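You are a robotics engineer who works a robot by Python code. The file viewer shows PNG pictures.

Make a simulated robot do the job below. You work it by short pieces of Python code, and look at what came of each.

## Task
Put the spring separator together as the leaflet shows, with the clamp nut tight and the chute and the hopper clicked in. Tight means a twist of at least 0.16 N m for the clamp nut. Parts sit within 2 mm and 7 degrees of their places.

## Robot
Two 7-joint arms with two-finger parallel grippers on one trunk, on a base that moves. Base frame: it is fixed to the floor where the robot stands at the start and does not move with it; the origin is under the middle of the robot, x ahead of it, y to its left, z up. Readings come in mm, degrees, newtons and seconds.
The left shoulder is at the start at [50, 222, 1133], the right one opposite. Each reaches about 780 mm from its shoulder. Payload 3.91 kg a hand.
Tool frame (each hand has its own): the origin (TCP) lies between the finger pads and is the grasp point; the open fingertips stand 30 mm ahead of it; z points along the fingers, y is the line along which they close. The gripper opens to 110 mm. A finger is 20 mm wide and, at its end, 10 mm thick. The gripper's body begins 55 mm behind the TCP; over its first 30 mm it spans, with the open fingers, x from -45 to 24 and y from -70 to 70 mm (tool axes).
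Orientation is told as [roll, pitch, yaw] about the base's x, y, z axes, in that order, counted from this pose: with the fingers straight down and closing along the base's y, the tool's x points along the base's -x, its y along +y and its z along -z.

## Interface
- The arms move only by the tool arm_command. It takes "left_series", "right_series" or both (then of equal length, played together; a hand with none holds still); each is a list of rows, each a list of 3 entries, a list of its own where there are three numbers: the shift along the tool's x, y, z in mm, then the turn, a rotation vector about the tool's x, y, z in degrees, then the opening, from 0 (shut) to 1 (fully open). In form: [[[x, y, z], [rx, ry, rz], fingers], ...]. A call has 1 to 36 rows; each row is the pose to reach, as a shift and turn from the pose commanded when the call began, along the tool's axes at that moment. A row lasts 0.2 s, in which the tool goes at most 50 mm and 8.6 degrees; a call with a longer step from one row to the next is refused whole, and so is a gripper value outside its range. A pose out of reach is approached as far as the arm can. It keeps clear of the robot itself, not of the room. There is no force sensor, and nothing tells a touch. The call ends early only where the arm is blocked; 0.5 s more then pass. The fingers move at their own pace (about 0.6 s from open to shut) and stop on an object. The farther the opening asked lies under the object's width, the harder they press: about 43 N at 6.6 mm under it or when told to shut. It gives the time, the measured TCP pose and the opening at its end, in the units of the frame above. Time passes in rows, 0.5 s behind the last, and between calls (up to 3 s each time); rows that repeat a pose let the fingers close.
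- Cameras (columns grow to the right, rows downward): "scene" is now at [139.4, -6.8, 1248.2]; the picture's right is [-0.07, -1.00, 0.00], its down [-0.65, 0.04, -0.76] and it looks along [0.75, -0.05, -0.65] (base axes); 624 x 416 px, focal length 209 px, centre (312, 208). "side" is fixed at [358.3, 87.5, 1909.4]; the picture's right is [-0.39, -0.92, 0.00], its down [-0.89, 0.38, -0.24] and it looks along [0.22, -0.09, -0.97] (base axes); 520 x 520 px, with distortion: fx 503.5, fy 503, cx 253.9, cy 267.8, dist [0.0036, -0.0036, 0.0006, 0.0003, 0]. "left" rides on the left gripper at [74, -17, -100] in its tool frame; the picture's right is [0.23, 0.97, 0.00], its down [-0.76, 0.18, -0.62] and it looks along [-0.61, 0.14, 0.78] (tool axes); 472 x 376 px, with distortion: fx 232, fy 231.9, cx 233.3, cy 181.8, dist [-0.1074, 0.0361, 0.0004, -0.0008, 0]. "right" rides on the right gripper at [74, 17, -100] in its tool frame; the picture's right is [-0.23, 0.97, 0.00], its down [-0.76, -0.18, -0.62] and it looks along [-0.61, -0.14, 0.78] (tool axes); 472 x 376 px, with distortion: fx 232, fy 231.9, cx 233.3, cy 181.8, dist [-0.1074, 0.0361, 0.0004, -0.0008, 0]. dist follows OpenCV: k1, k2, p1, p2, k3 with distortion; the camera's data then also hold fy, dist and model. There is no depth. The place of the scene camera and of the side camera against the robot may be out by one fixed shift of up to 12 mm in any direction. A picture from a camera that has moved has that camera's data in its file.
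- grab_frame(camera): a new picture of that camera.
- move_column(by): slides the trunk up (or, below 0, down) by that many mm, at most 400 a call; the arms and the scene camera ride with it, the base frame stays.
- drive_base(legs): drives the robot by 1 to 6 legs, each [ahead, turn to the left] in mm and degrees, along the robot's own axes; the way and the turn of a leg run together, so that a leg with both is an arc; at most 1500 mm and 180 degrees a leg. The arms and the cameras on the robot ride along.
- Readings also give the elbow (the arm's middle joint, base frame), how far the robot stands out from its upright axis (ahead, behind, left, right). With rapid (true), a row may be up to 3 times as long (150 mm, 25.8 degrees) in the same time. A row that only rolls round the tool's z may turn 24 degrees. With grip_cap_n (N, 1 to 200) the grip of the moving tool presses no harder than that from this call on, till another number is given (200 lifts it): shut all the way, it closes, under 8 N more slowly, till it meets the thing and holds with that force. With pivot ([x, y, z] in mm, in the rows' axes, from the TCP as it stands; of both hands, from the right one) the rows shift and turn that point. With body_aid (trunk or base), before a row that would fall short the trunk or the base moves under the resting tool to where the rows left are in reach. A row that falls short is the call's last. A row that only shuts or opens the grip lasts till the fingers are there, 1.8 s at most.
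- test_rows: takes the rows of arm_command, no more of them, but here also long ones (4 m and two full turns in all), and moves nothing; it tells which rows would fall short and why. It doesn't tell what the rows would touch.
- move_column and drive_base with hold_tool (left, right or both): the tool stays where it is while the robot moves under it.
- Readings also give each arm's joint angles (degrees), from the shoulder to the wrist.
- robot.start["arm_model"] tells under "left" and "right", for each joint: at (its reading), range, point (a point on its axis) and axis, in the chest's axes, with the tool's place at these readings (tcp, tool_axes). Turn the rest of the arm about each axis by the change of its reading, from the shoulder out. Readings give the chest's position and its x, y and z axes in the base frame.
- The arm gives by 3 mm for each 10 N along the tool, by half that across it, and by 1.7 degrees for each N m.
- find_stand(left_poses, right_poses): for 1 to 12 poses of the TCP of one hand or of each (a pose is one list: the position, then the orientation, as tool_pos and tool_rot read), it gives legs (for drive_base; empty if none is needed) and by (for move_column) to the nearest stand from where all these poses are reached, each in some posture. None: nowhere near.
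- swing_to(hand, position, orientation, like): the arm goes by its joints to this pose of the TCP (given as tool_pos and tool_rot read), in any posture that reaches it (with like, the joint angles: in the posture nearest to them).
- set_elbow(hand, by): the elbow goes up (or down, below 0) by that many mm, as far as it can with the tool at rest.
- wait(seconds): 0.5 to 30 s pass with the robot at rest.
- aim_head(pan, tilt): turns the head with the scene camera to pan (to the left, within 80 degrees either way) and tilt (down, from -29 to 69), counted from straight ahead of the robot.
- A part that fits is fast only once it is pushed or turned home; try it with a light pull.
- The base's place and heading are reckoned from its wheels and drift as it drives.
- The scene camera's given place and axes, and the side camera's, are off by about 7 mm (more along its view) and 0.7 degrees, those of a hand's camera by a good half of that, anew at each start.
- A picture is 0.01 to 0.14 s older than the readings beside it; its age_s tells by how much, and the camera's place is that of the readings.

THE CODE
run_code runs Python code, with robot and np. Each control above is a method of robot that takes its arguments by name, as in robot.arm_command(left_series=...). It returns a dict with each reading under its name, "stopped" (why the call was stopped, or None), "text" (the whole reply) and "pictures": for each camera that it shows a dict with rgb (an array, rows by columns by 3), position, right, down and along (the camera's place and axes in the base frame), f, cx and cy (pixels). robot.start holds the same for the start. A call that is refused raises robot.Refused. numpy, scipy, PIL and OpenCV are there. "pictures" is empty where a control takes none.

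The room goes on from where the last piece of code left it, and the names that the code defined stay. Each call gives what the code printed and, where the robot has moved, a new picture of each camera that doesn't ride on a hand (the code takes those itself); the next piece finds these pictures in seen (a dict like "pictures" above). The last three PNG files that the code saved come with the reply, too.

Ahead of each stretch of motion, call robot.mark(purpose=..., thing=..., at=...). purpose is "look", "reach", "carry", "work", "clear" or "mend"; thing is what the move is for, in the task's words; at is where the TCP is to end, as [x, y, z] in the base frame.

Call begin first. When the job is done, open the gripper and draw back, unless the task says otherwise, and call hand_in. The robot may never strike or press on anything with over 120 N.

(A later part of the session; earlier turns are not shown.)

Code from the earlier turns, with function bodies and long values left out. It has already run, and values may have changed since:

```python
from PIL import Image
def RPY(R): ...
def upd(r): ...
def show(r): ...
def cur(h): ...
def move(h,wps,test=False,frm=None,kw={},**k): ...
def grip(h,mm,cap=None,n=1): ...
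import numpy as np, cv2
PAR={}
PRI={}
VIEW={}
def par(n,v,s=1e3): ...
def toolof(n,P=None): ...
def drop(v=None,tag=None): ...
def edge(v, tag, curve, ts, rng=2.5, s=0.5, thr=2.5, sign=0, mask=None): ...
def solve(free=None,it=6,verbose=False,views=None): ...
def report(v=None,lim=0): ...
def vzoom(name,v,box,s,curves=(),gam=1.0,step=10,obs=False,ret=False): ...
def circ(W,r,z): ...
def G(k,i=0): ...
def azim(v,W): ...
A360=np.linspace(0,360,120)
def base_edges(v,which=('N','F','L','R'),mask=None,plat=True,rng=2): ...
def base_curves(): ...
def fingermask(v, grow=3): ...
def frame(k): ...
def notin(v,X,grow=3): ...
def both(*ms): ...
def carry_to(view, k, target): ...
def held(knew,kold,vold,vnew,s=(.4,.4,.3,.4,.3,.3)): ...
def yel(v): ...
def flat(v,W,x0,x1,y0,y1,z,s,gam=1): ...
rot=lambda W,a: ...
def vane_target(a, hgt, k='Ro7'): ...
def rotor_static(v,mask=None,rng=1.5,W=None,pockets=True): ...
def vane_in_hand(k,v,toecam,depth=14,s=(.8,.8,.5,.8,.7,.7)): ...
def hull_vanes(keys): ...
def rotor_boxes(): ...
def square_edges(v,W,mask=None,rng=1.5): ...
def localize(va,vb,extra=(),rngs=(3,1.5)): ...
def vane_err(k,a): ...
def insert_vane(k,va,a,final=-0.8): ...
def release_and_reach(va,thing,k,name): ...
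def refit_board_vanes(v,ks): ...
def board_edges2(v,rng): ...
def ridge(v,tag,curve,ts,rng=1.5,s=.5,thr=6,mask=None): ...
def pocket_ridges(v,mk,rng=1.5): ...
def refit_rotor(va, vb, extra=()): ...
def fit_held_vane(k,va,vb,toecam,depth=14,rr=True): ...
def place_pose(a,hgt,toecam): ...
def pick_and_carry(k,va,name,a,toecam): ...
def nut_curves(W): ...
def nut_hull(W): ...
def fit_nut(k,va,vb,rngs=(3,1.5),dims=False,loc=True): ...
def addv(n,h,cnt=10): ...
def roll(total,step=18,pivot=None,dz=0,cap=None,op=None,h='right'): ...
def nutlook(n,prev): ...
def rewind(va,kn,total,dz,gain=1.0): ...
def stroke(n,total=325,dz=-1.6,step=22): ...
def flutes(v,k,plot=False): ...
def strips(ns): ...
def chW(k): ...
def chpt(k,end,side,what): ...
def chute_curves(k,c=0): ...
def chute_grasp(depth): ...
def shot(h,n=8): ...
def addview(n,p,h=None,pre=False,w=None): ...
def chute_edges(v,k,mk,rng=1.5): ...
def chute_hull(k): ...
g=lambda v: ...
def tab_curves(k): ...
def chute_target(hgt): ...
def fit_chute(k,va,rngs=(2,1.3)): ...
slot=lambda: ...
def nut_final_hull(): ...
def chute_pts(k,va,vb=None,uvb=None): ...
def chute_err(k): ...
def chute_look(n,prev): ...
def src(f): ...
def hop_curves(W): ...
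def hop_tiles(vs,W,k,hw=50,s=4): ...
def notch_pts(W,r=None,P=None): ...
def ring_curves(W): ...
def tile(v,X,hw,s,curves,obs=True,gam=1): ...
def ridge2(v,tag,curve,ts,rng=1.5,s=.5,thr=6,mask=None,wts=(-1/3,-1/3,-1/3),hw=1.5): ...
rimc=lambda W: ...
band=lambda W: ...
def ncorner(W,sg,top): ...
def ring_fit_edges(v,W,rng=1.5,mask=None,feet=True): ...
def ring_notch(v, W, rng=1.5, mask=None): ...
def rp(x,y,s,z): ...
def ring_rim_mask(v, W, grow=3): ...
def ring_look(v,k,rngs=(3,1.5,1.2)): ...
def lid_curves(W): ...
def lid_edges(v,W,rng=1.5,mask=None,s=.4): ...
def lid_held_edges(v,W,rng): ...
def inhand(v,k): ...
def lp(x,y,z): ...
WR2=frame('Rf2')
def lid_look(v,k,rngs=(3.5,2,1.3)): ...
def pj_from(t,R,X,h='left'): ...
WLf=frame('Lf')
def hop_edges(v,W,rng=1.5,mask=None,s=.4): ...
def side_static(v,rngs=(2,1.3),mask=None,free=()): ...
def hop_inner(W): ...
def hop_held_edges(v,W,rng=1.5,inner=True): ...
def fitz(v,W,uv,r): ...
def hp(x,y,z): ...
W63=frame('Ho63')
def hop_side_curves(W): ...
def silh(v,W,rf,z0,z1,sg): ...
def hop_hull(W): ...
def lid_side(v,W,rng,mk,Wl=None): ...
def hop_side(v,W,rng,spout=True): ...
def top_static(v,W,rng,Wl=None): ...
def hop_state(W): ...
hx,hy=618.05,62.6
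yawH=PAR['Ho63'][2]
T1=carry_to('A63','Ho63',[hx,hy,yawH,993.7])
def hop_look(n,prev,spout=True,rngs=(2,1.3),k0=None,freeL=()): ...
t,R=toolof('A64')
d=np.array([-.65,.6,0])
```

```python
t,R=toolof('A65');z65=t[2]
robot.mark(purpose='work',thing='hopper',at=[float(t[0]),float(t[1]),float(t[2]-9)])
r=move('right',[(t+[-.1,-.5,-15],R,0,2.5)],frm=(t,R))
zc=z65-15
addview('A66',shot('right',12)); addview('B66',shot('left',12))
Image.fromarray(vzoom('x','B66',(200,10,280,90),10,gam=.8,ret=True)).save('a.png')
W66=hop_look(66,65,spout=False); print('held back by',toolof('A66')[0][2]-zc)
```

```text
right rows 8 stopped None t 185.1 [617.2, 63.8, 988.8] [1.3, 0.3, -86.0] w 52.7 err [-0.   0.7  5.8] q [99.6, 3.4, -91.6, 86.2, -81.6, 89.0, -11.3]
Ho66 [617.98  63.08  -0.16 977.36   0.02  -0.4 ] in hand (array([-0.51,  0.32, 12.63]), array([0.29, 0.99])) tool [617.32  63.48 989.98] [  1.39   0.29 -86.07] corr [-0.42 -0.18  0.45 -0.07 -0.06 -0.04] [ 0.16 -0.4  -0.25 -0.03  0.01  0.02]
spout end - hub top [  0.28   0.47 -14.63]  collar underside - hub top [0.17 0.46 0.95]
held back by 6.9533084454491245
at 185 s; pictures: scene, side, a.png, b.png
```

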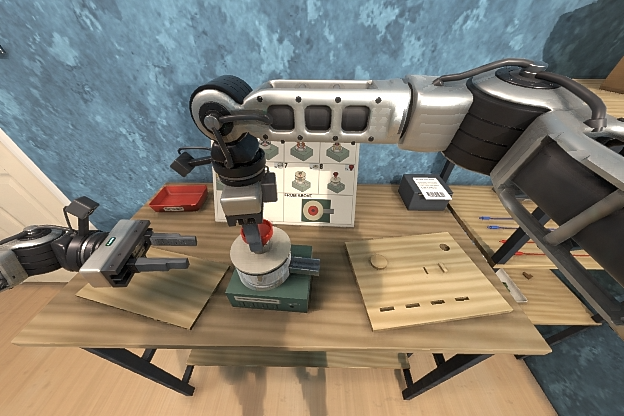

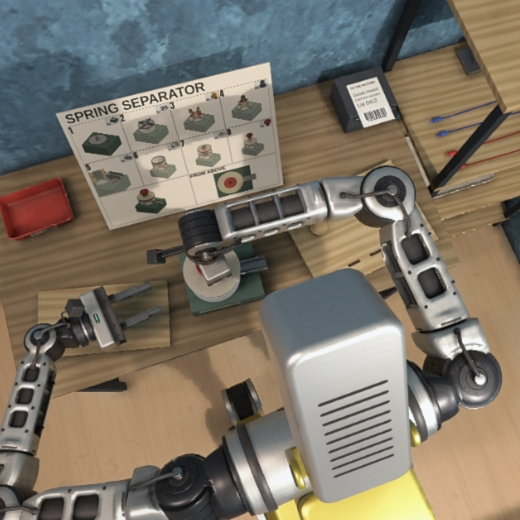

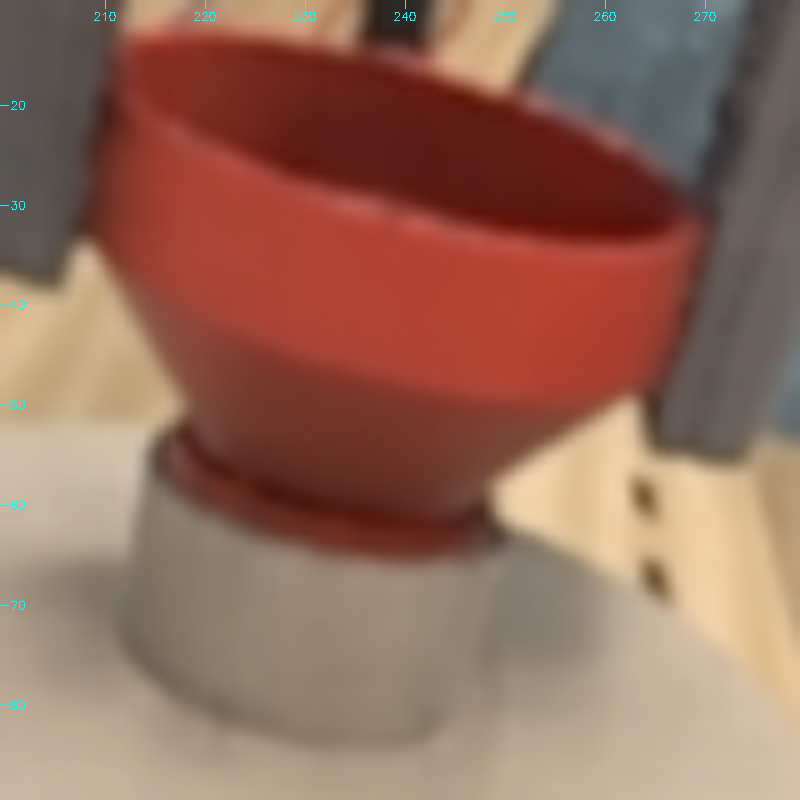

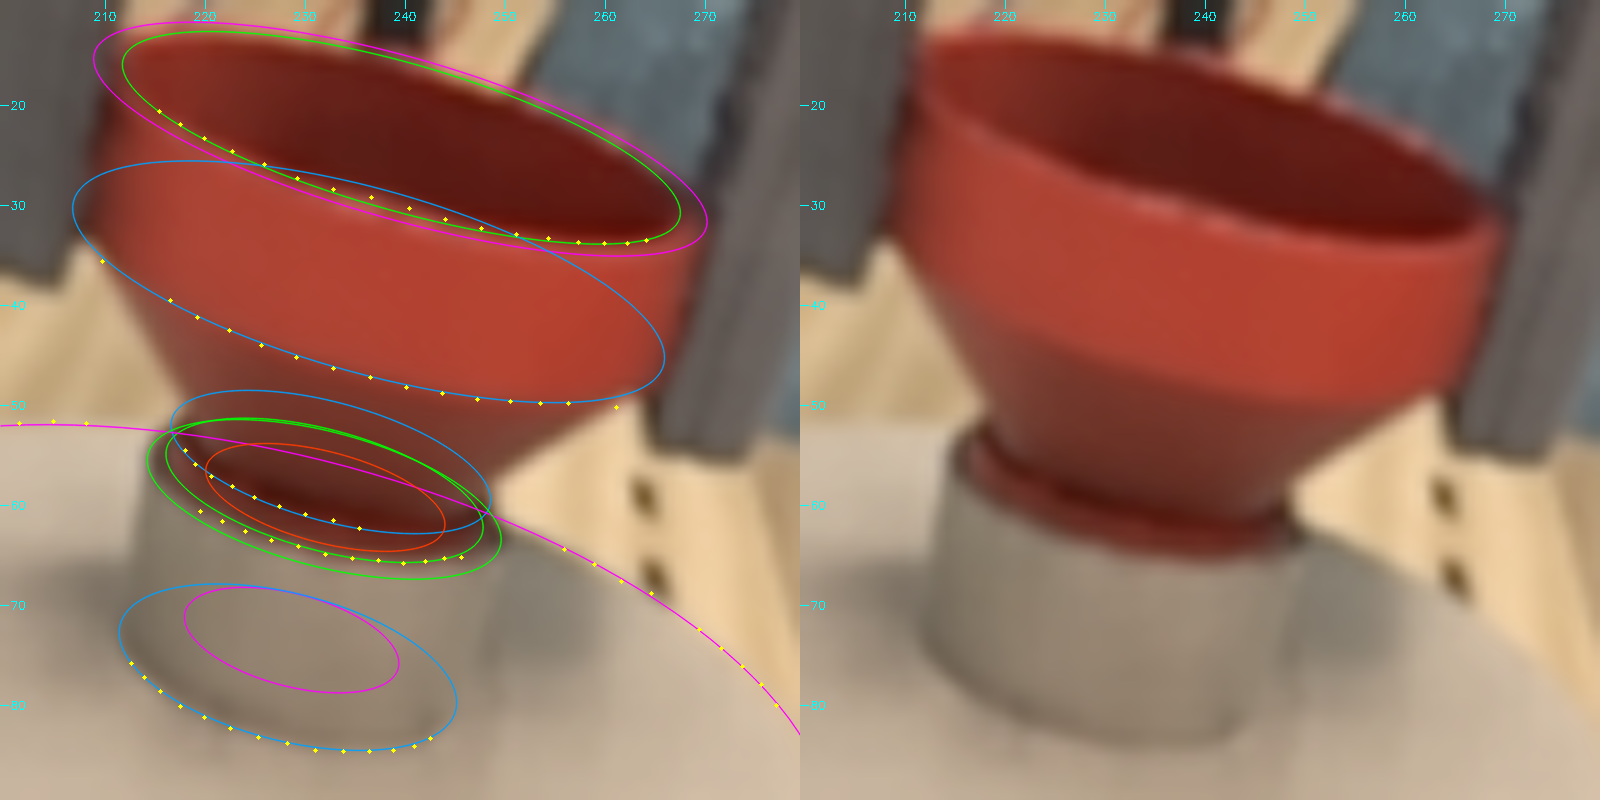

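```python
r=upd(robot.arm_command(right_series=[[[0,0,1.5],[0,0,0],0],[[0,0,3],[0,0,0],0],[[0,0,3.7],[0,0,0],0]])); show(r)
zc-=3.7
W67=hop_look(67,66,spout=False); print('held back by',toolof('A67')[0][2]-zc)
```

```text
stopped None t 185.9
left [603.6, 214.6, 945.4] [-1.3, 79.8, 92.0] 39.8 [44.3, 74.4, -64.6, 100.6, -17.4, 59.4, -103.3] elb [335.7, 502.1, 1066.0]
right [617.1, 63.8, 988.8] [1.4, 0.4, -86.0] 52.7 [99.5, 3.4, -91.5, 86.2, -81.6, 89.0, -11.3] elb [558.2, -222.3, 1175.8]
chest [212.6, -2.5, 1128.1] base [217.8, -1.0, -0.1]
Ho67 [617.94  63.03  -0.12 977.33   0.11  -0.47] in hand (array([-0.51,  0.33, 12.61]), array([0.28, 0.99])) tool [617.26  63.41 989.93] [  1.47   0.36 -86.08] corr [-0.38 -0.19  0.43 -0.07 -0.05 -0.04] [ 0.14 -0.37 -0.24 -0.03  0.01  0.02]
spout end - hub top [  0.3    0.49 -14.66]  collar underside - hub top [0.18 0.46 0.91]
held back by 10.599605767702542
at 186 s; pictures: scene, side, b.png
```

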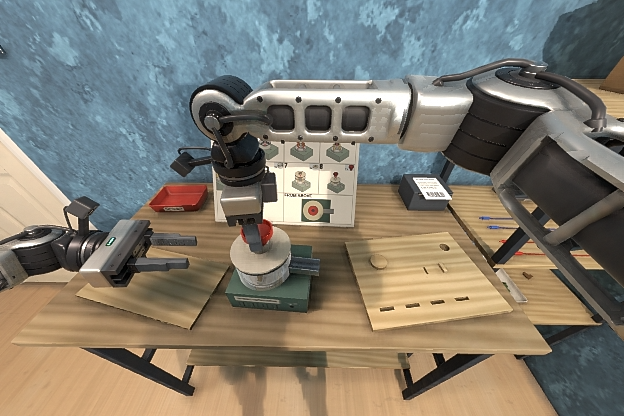

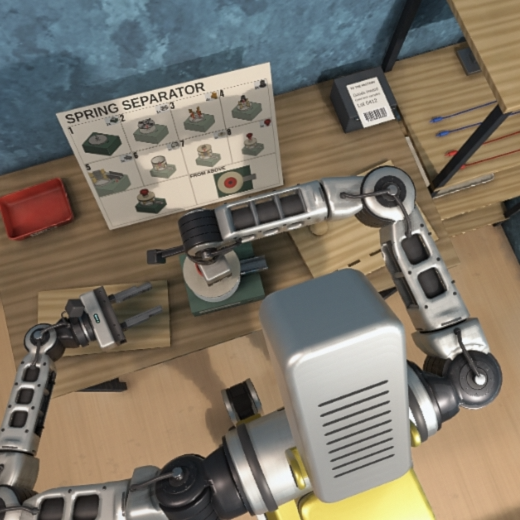

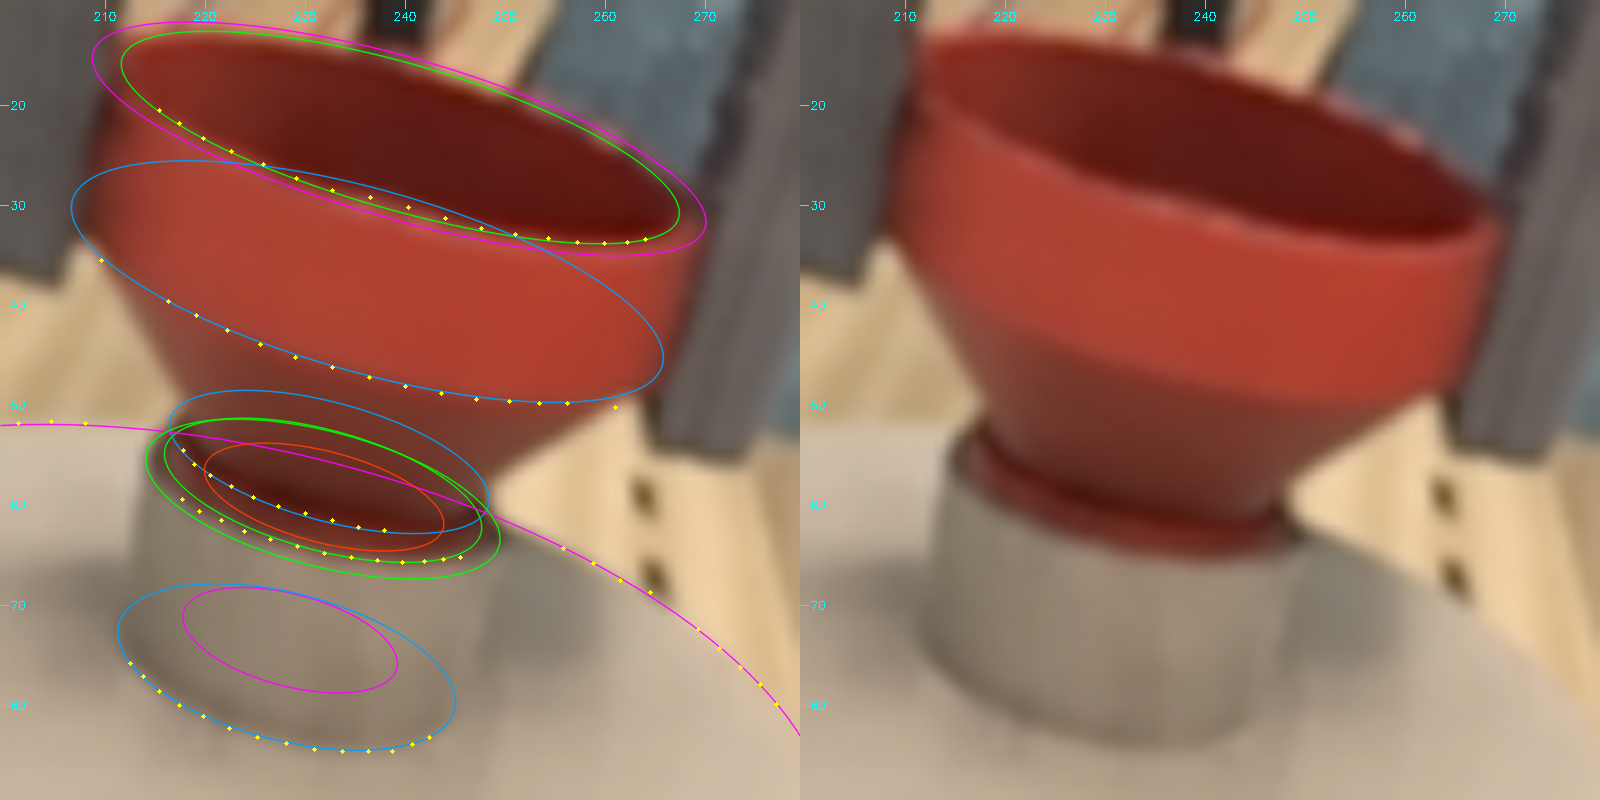

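```python
r=upd(robot.arm_command(right_series=[[[0,0,-z],[0,0,0],0] for z in(3,7,10,11.8,12.8)])); show(r)
zc+=12.8
import copy
Lf0=PAR['Lf'].copy()
par('Lp',Lf0+[0,0,0,1,0,0],[1,1,.001,2,.5,.5]); WLf_keep=WLf; WLf=frame('Lp')
W68=hop_look(68,67,spout=False,freeL=['Lp'],rngs=(2,1.6,1.3)); print('lid now',PAR['Lp'].round(2),'was',Lf0.round(2),'tool - command',toolof('A68')[0][2]-zc)
WLf=WLf_keep
Image.fromarray(np.hstack([vzoom('x',v,(160,10,295,170),6,gam=.8,ret=True) for v in('B67','B68')])).save('a.png')
```

```text
stopped None t 187.4
left [605.2, 213.6, 945.9] [-0.9, 79.7, 92.5] 39.8 [44.4, 74.4, -64.6, 100.7, -17.4, 59.4, -103.2] elb [339.0, 502.0, 1063.4]
right [619.7, 64.8, 991.1] [1.3, 0.3, -86.0] 52.7 [99.8, 3.4, -91.4, 86.2, -81.5, 89.2, -11.3] elb [561.9, -221.6, 1176.8]
chest [213.9, -1.9, 1128.3] base [217.8, -1.0, -0.1]
Ho68 [619.1   62.64  -0.03 978.12  -0.07  -0.26] in hand (array([-0.54,  0.3 , 12.69]), array([0.3 , 1.03])) tool [618.47  63.09 990.8 ] [  1.29   0.21 -85.99] corr [-0.88 -0.48 -0.67 -0.05  0.01 -0.  ] [-0.25  0.33 -0.63  0.03  0.04 -0.01]
spout end - hub top [  0.2    0.66 -14.65]  collar underside - hub top [0.13 0.68 0.92]
lid now [619.17  61.99   0.   927.71   0.24  -0.2 ] was [618.05  62.68   0.   926.93   0.14  -0.04] tool - command -1.3246115800382086
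at 187 s; pictures: scene, side, b.png, a.png
```

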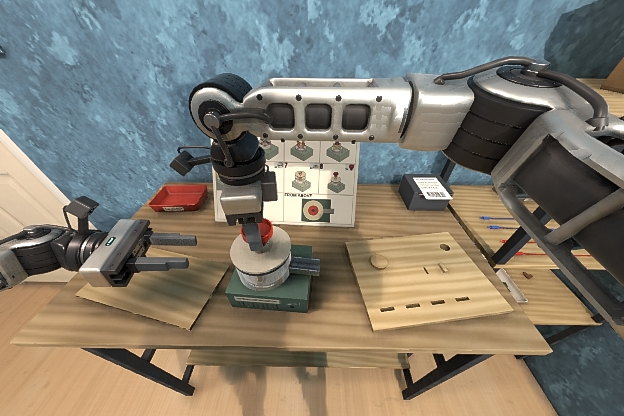

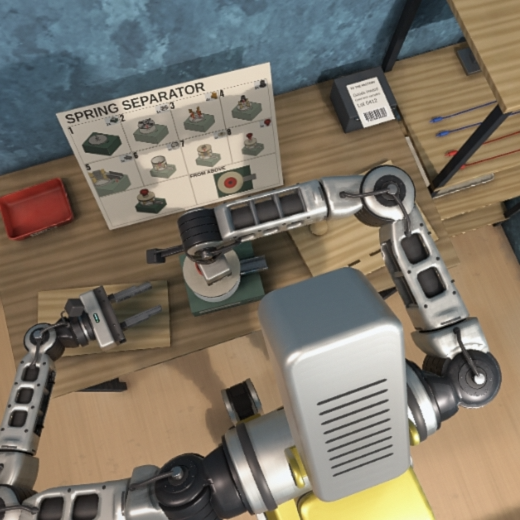

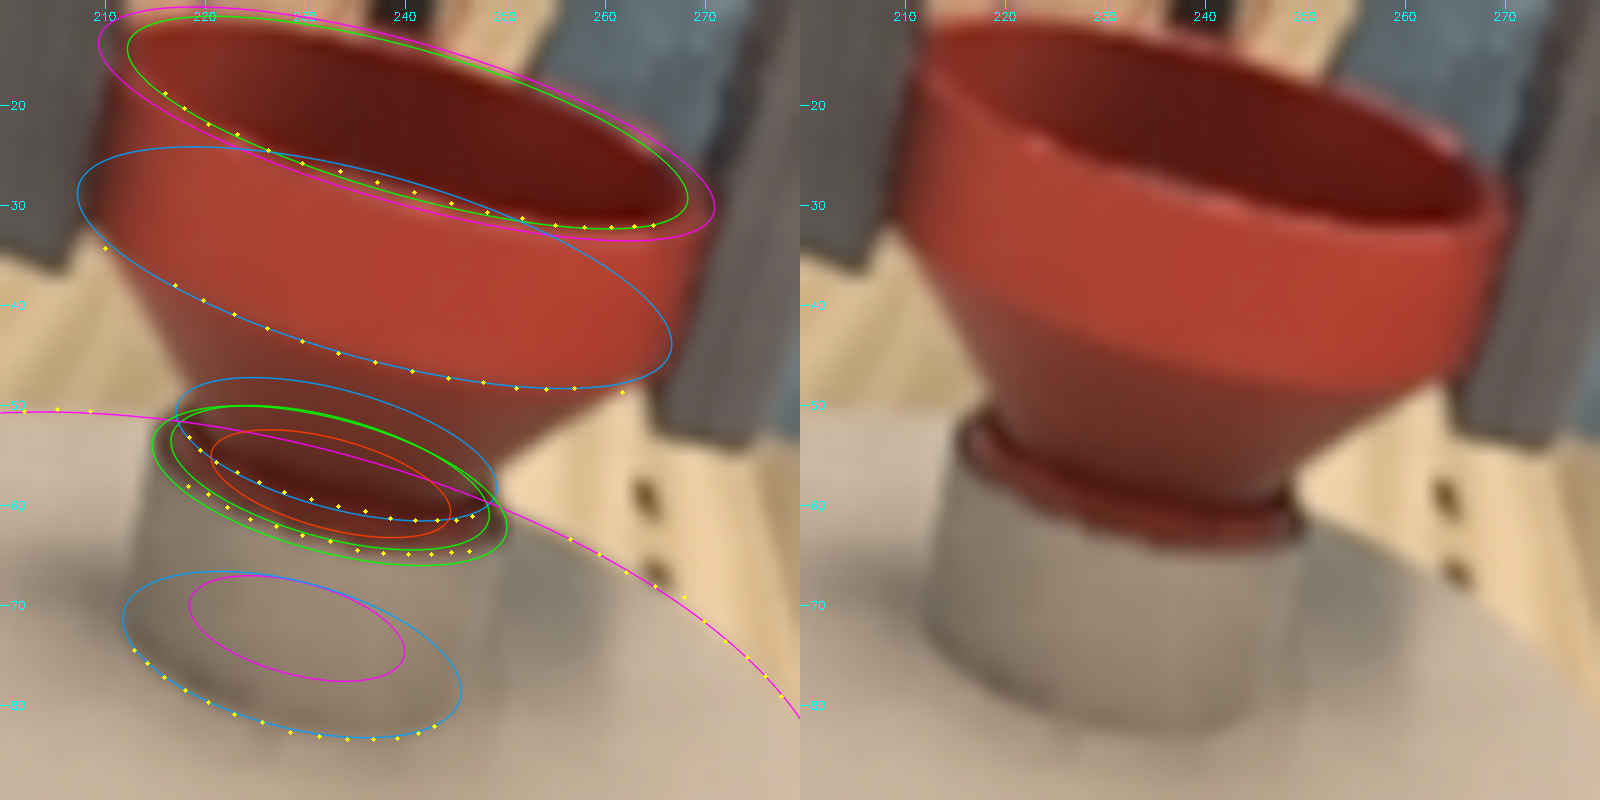

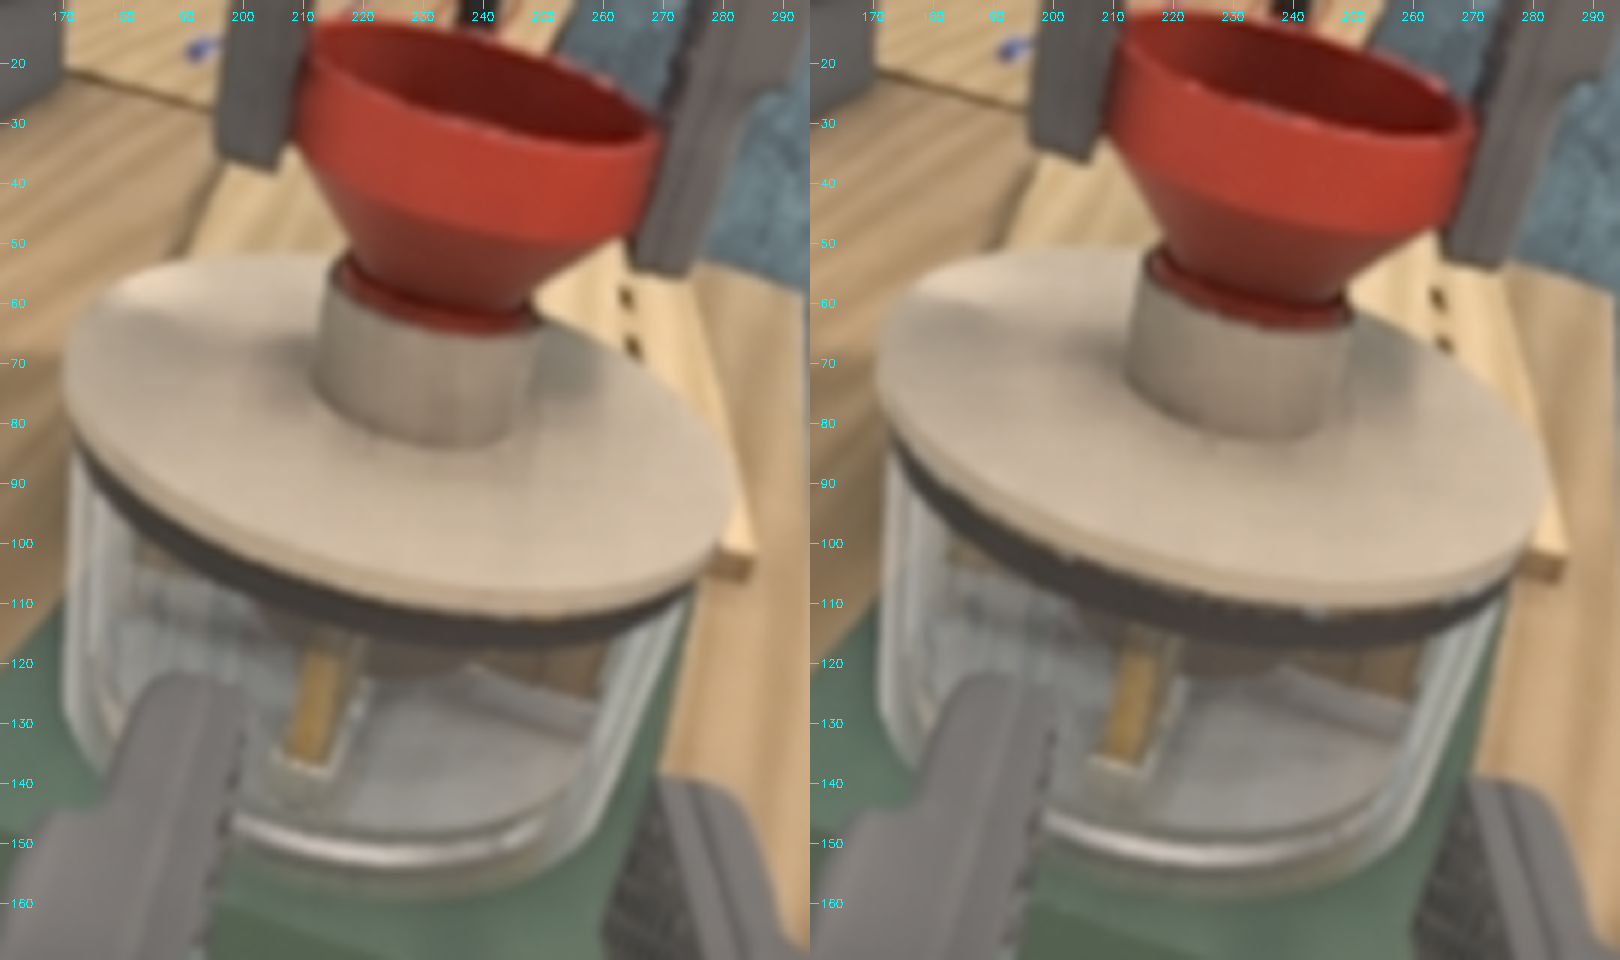

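```python
t,R=toolof('A68')
robot.mark(purpose='work',thing='hopper',at=[float(t[0]-1.1),float(t[1]),float(t[2]-1)])
r=move('right',[(t+[-1.1,-.05,0],R,0,1.2),(t+[-1.1,-.05,-2.6],R,0,1.5)],frm=(t,R),rnd=.3)
par('Lq',[618.1,62.0,0,926.9,0,0],[1,1,.001,2,.5,.5]); WLf=frame('Lq'); PRI['Rf2'][1][:2]=1.5
W69=hop_look(69,68,spout=False,freeL=['Lq','Rf2'],rngs=(2,1.6,1.3)); print('lid now',PAR['Lq'].round(2),'ring',PAR['Rf2'].round(2),'base',PAR['B'].round(2))
report('A69')
vzoom('a.png','A69',(140,0,350,200),6,curves=hop_curves(W69)[:1]+lid_curves(WLf)[:1]+base_curves()[:1]+[(circ(WR2,56.2,-61)(PAR,A360),1)],gam=.8,obs=True)
```

```text
right rows 4 stopped None t 188.4 [616.4, 61.9, 989.2] [1.4, 0.4, -85.9] w 52.7 err [-1.  -1.1  1. ] q [99.7, 3.7, -91.5, 87.0, -81.6, 89.0, -10.8]
Ho69 [616.91  62.17  -0.04 977.1    0.08  -0.37] in hand (array([-0.54,  0.3 , 12.71]), array([0.33, 1.02])) tool [616.27  62.58 989.8 ] [  1.4    0.39 -86.  ] corr [ 0.24  0.43 -0.33  0.01 -0.03 -0.  ] [-0.23  0.33 -0.67  0.03  0.04 -0.  ]
spout end - hub top [  0.04   0.72 -14.69]  collar underside - hub top [-0.06  0.7   0.89]
lid now [617.15  61.64   0.   926.73   0.38   0.08] ring [618.25  62.34 -98.4  921.1   -0.     0.  ] base [617.99  61.72  -8.46 860.22]
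A69 lDisc 37 mean 0.13 rms 0.25
A69 eBN 7 mean -0.12 rms 0.19
A69 eBF 6 mean 0.08 rms 0.16
A69 foot 14 mean 0.06 rms 0.23
A69 hOut 23 mean -0.13 rms 0.20
A69 hIn 35 mean -0.00 rms 0.09
A69 hBand 17 mean -0.00 rms 0.08
A69 hThroat 19 mean 0.25 rms 0.42
at 188 s; pictures: scene, side, b.png, a.png
```

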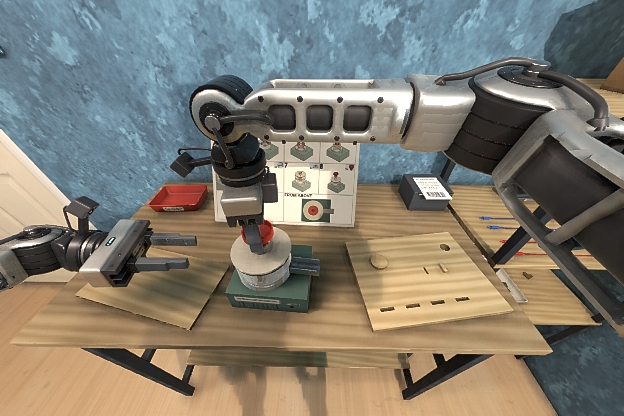

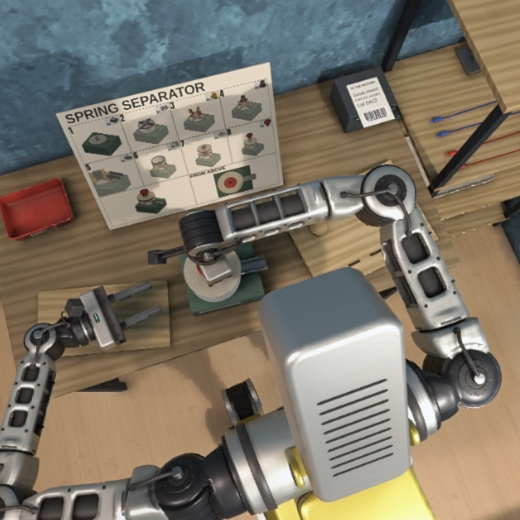

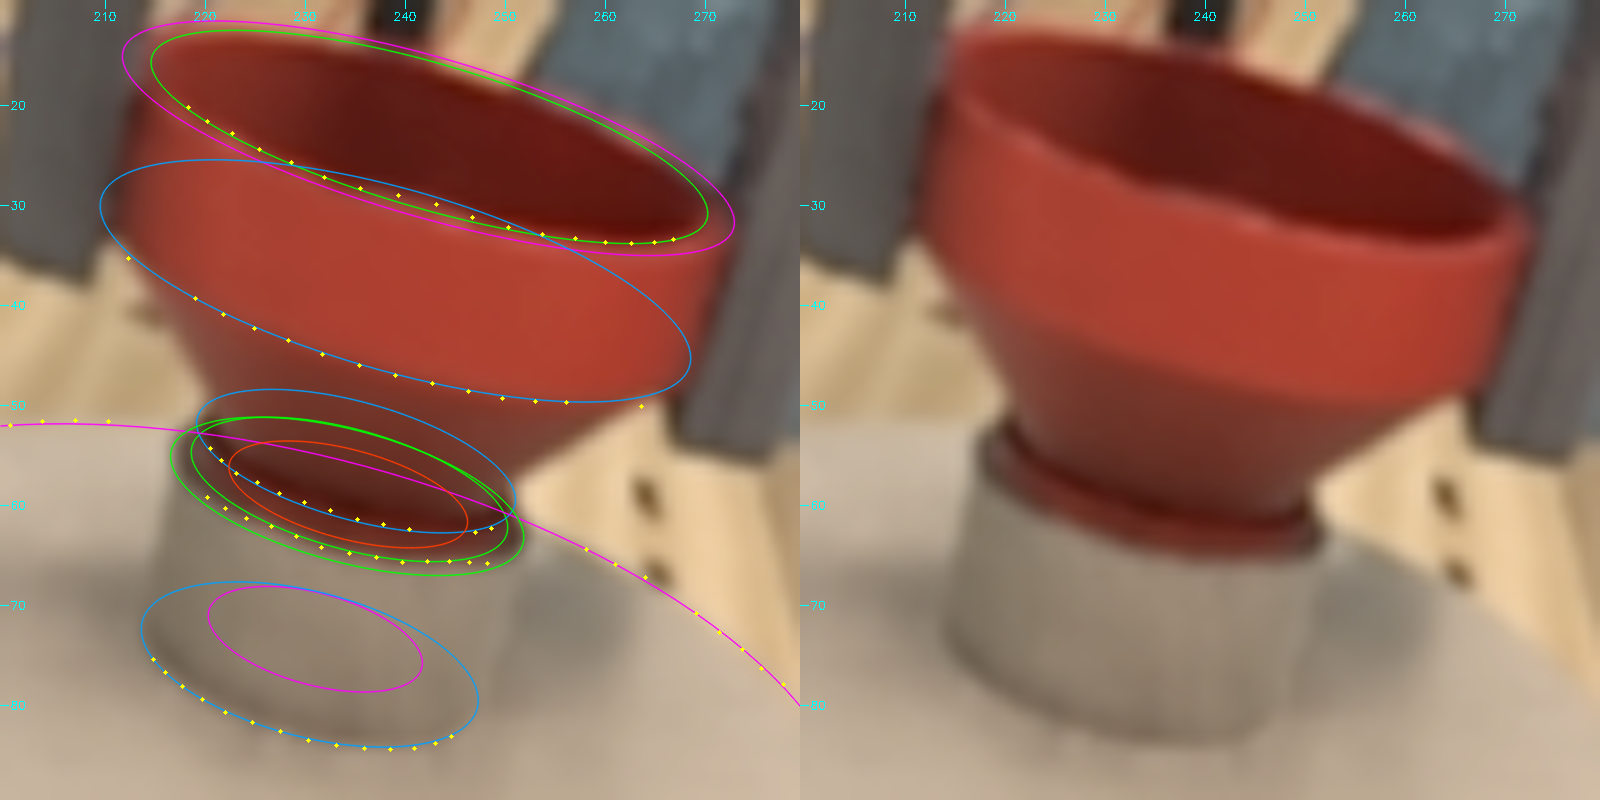

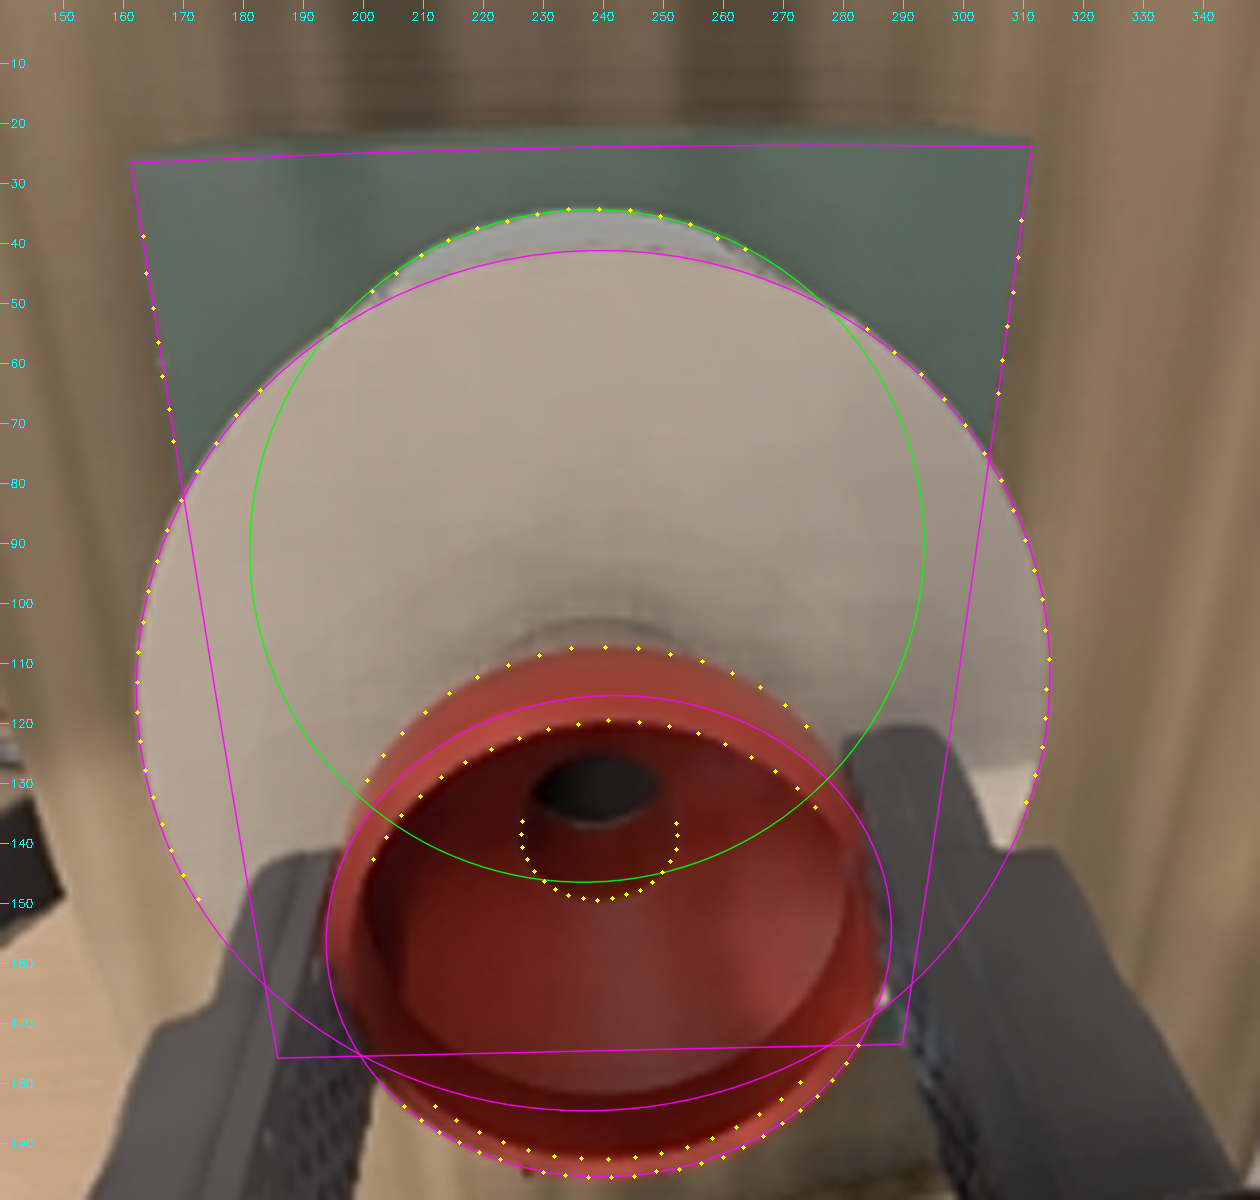

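```python
addview('C69',shot('scene',12)); addview('S69',shot('side',12))
par('Rq',[618.2,62.2,-98.4,921.1,0,0],[2,2,.1,.3,.02,.02]); WRq=frame('Rq')
def ring_now(va,vb,W,Wl,rng=1.3):
    if va: edge(va,'foot',circ(W,G('Rid',0),lambda P:-P['Rid'][2]),azim(va,W)+np.linspace(-32,32,20),rng=rng,mask=notin(va,[circ(Wl,58.3,0)(PAR,A360)],1),s=.4)
    mk=fingermask(vb,1)
    edge(vb,'foot',circ(W,G('Rid',0),lambda P:-P['Rid'][2]),azim(vb,W)+np.linspace(-75,75,30),rng=rng,mask=mk,s=.6,thr=1.5)
    for sg in(1,-1): edge(vb,f'rSil{sg}',silh(vb,W,G('Rid',0),lambda P:-20,lambda P:-58,sg),np.linspace(0,1,12),rng=rng,s=.4,mask=mk)
for i in range(2):
    ring_now('A69','B69',WRq,WLf); solve(free=['v_A69','v_B69','Rq','Lq','Ho69'],it=3)
B=PAR['B']
print('ring',(PAR['Rq'][:2]-B[:2]).round(2),PAR['Rq'][3].round(2),'lid',(PAR['Lq'][:2]-B[:2]).round(2),PAR['Lq'][3].round(2),'hopper',(PAR['Ho69'][:2]-B[:2]).round(2)); report('B69')
vzoom('a.png','B69',(130,10,300,190),7,curves=lid_curves(WLf)[:1]+base_curves()[:1]+ring_curves(WRq)[2:3],obs=True)
```

```text
ring [ 0.14 -0.1 ] 921.37 lid [-0.9  -0.69] 926.43 hopper [-1.13 -0.18]
B69 eBF 11 mean 0.03 rms 0.08
B69 eBL 15 mean 0.04 rms 0.17
B69 lDisc 48 mean -0.07 rms 0.33
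B69 lHubB 14 mean -0.12 rms 0.16
B69 lUnder 24 mean 0.03 rms 0.27
B69 cBot 13 mean -0.46 rms 0.57
B69 cTop 12 mean 0.07 rms 0.19
B69 hBand 14 mean -0.20 rms 0.31
B69 hIn 17 mean 0.25 rms 0.34
B69 foot 21 mean 0.37 rms 0.51
B69 rSil1 12 mean 0.03 rms 0.07
B69 rSil-1 12 mean -0.00 rms 0.10
at 188 s; pictures: a.png
```

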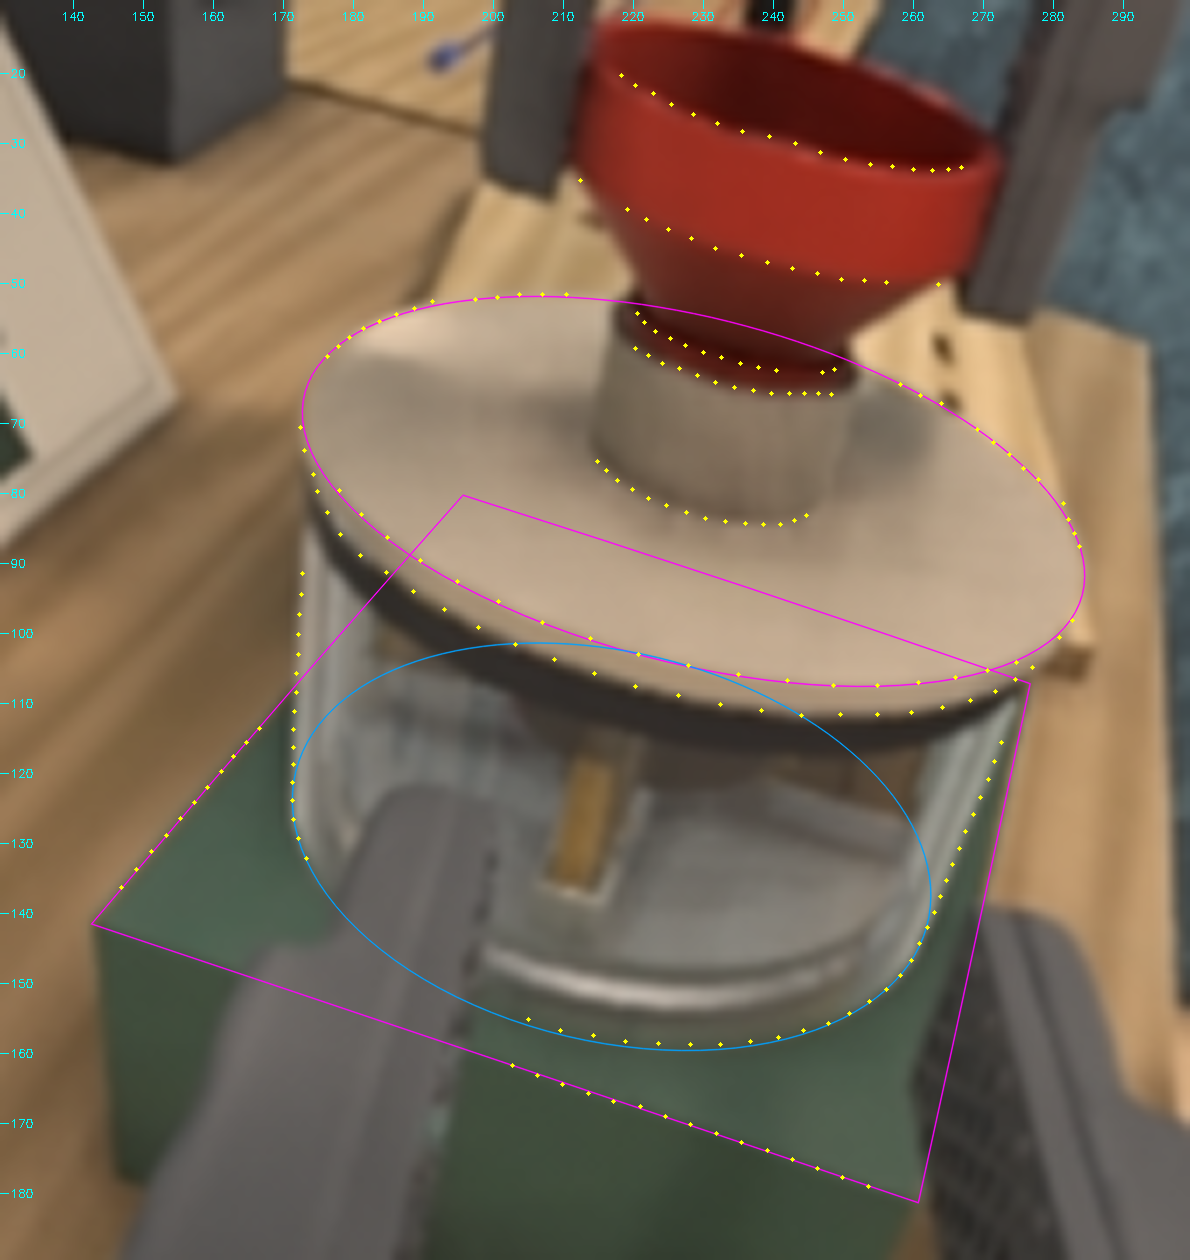

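```python
p,R=cur('right')
robot.mark(purpose='clear',thing='hopper',at=[580,-170,1030])
grip('right',72)
r=move('right',[((p[0],p[1],1034),None,80,16),((580,-170,1030),(0,0,-86),80)],rnd=12)
addview('B70',shot('left',16)); addview('C70',shot('scene',16)); addview('S70',shot('side',16))
par('Hz',PAR['Ho69'].copy(),[2,2,.001,2,1,1]); par('Lz',PAR['Lq'].copy(),[2,2,.001,2,1,1]); par('Rz',PAR['Rq'].copy(),[2,2,.1,.3,.02,.02])
WHz,WLf,WRz=frame('Hz'),frame('Lz'),frame('Rz')
for rng in(1.8,1.3):
    lid_side('B70',WHz,rng,both(fingermask('B70'),notin('B70',hop_hull(WHz),1))); hop_side('B70',WHz,rng,False); ring_now(None,'B70',WRz,WLf)
    edge('B70','hOut',circ(WHz,G('Hd',0),0),azim('B70',WHz)+180+np.linspace(-100,100,30),rng=rng,s=.5)
    for v in('C70','S70'):
        base_edges(v,'NFLR',plat=False,mask=notin(v,[np.vstack([circ(WLf,59,0)(PAR,A360),circ(WRz,58,-61)(PAR,A360)])]+chute_hull('Ch49')+hop_hull(WHz),2),rng=1.5)
        edge(v,'lDisc',circ(WLf,G('Ld',0),0),np.linspace(0,360,72,endpoint=False),rng=1.3,mask=notin(v,hop_hull(WHz),1),s=.7)
        edge(v,'hOut',circ(WHz,G('Hd',0),0),azim(v,WHz)+180+np.linspace(-90,90,24),rng=1.3,s=.7)
    solve(free=['v_B70','v_C70','v_S70','Hz','Lz','Rz'],it=3)
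print('ring',(PAR['Rz'][:2]-B[:2]).round(2),PAR['Rz'][3].round(2),'lid',(PAR['Lz'][:2]-B[:2]).round(2),PAR['Lz'][3:].round(2),'hopper',(PAR['Hz'][:2]-B[:2]).round(2),PAR['Hz'][3:].round(2)); hop_state(WHz)
vzoom('a.png','B70',(130,0,310,190),6,gam=.8)
Xc=WLf(PAR,[[0,-20,-10]])
Image.fromarray(np.hstack([tile('C70',Xc,60,7,[],obs=False),tile('S70',Xc,60,7,chute_curves('Ch49',3),obs=False)])).save('b.png')
Image.fromarray(np.vstack([cv2.resize(VIEW[v]['rgb'],None,fx=1.5,fy=1.5,interpolation=cv2.INTER_CUBIC) for v in('C1','C70')])).save('c.png')
```

```text
right grip None [616.3, 63.0, 987.6] [1.4, 0.4, -85.9] w 72.4
right rows 10 stopped None t 191.6 [579.8, -170.0, 1028.2] [0.0, 0.1, -86.1] w 80.2 err [-0.2  0.  -1.8] q [102.0, 48.8, -86.0, 118.8, -76.7, 97.4, -22.7]
ring [ 0.16 -0.65] 921.49 lid [-0.87 -0.51] [926.38   0.32  -0.02] hopper [-1.71 -0.66] [976.22   1.11  -0.29]
spout end - hub top [ -0.59   0.88 -15.21]  collar underside - hub top [-0.67  0.58  0.36]
at 192 s; pictures: scene, side, a.png, b.png, c.png
```

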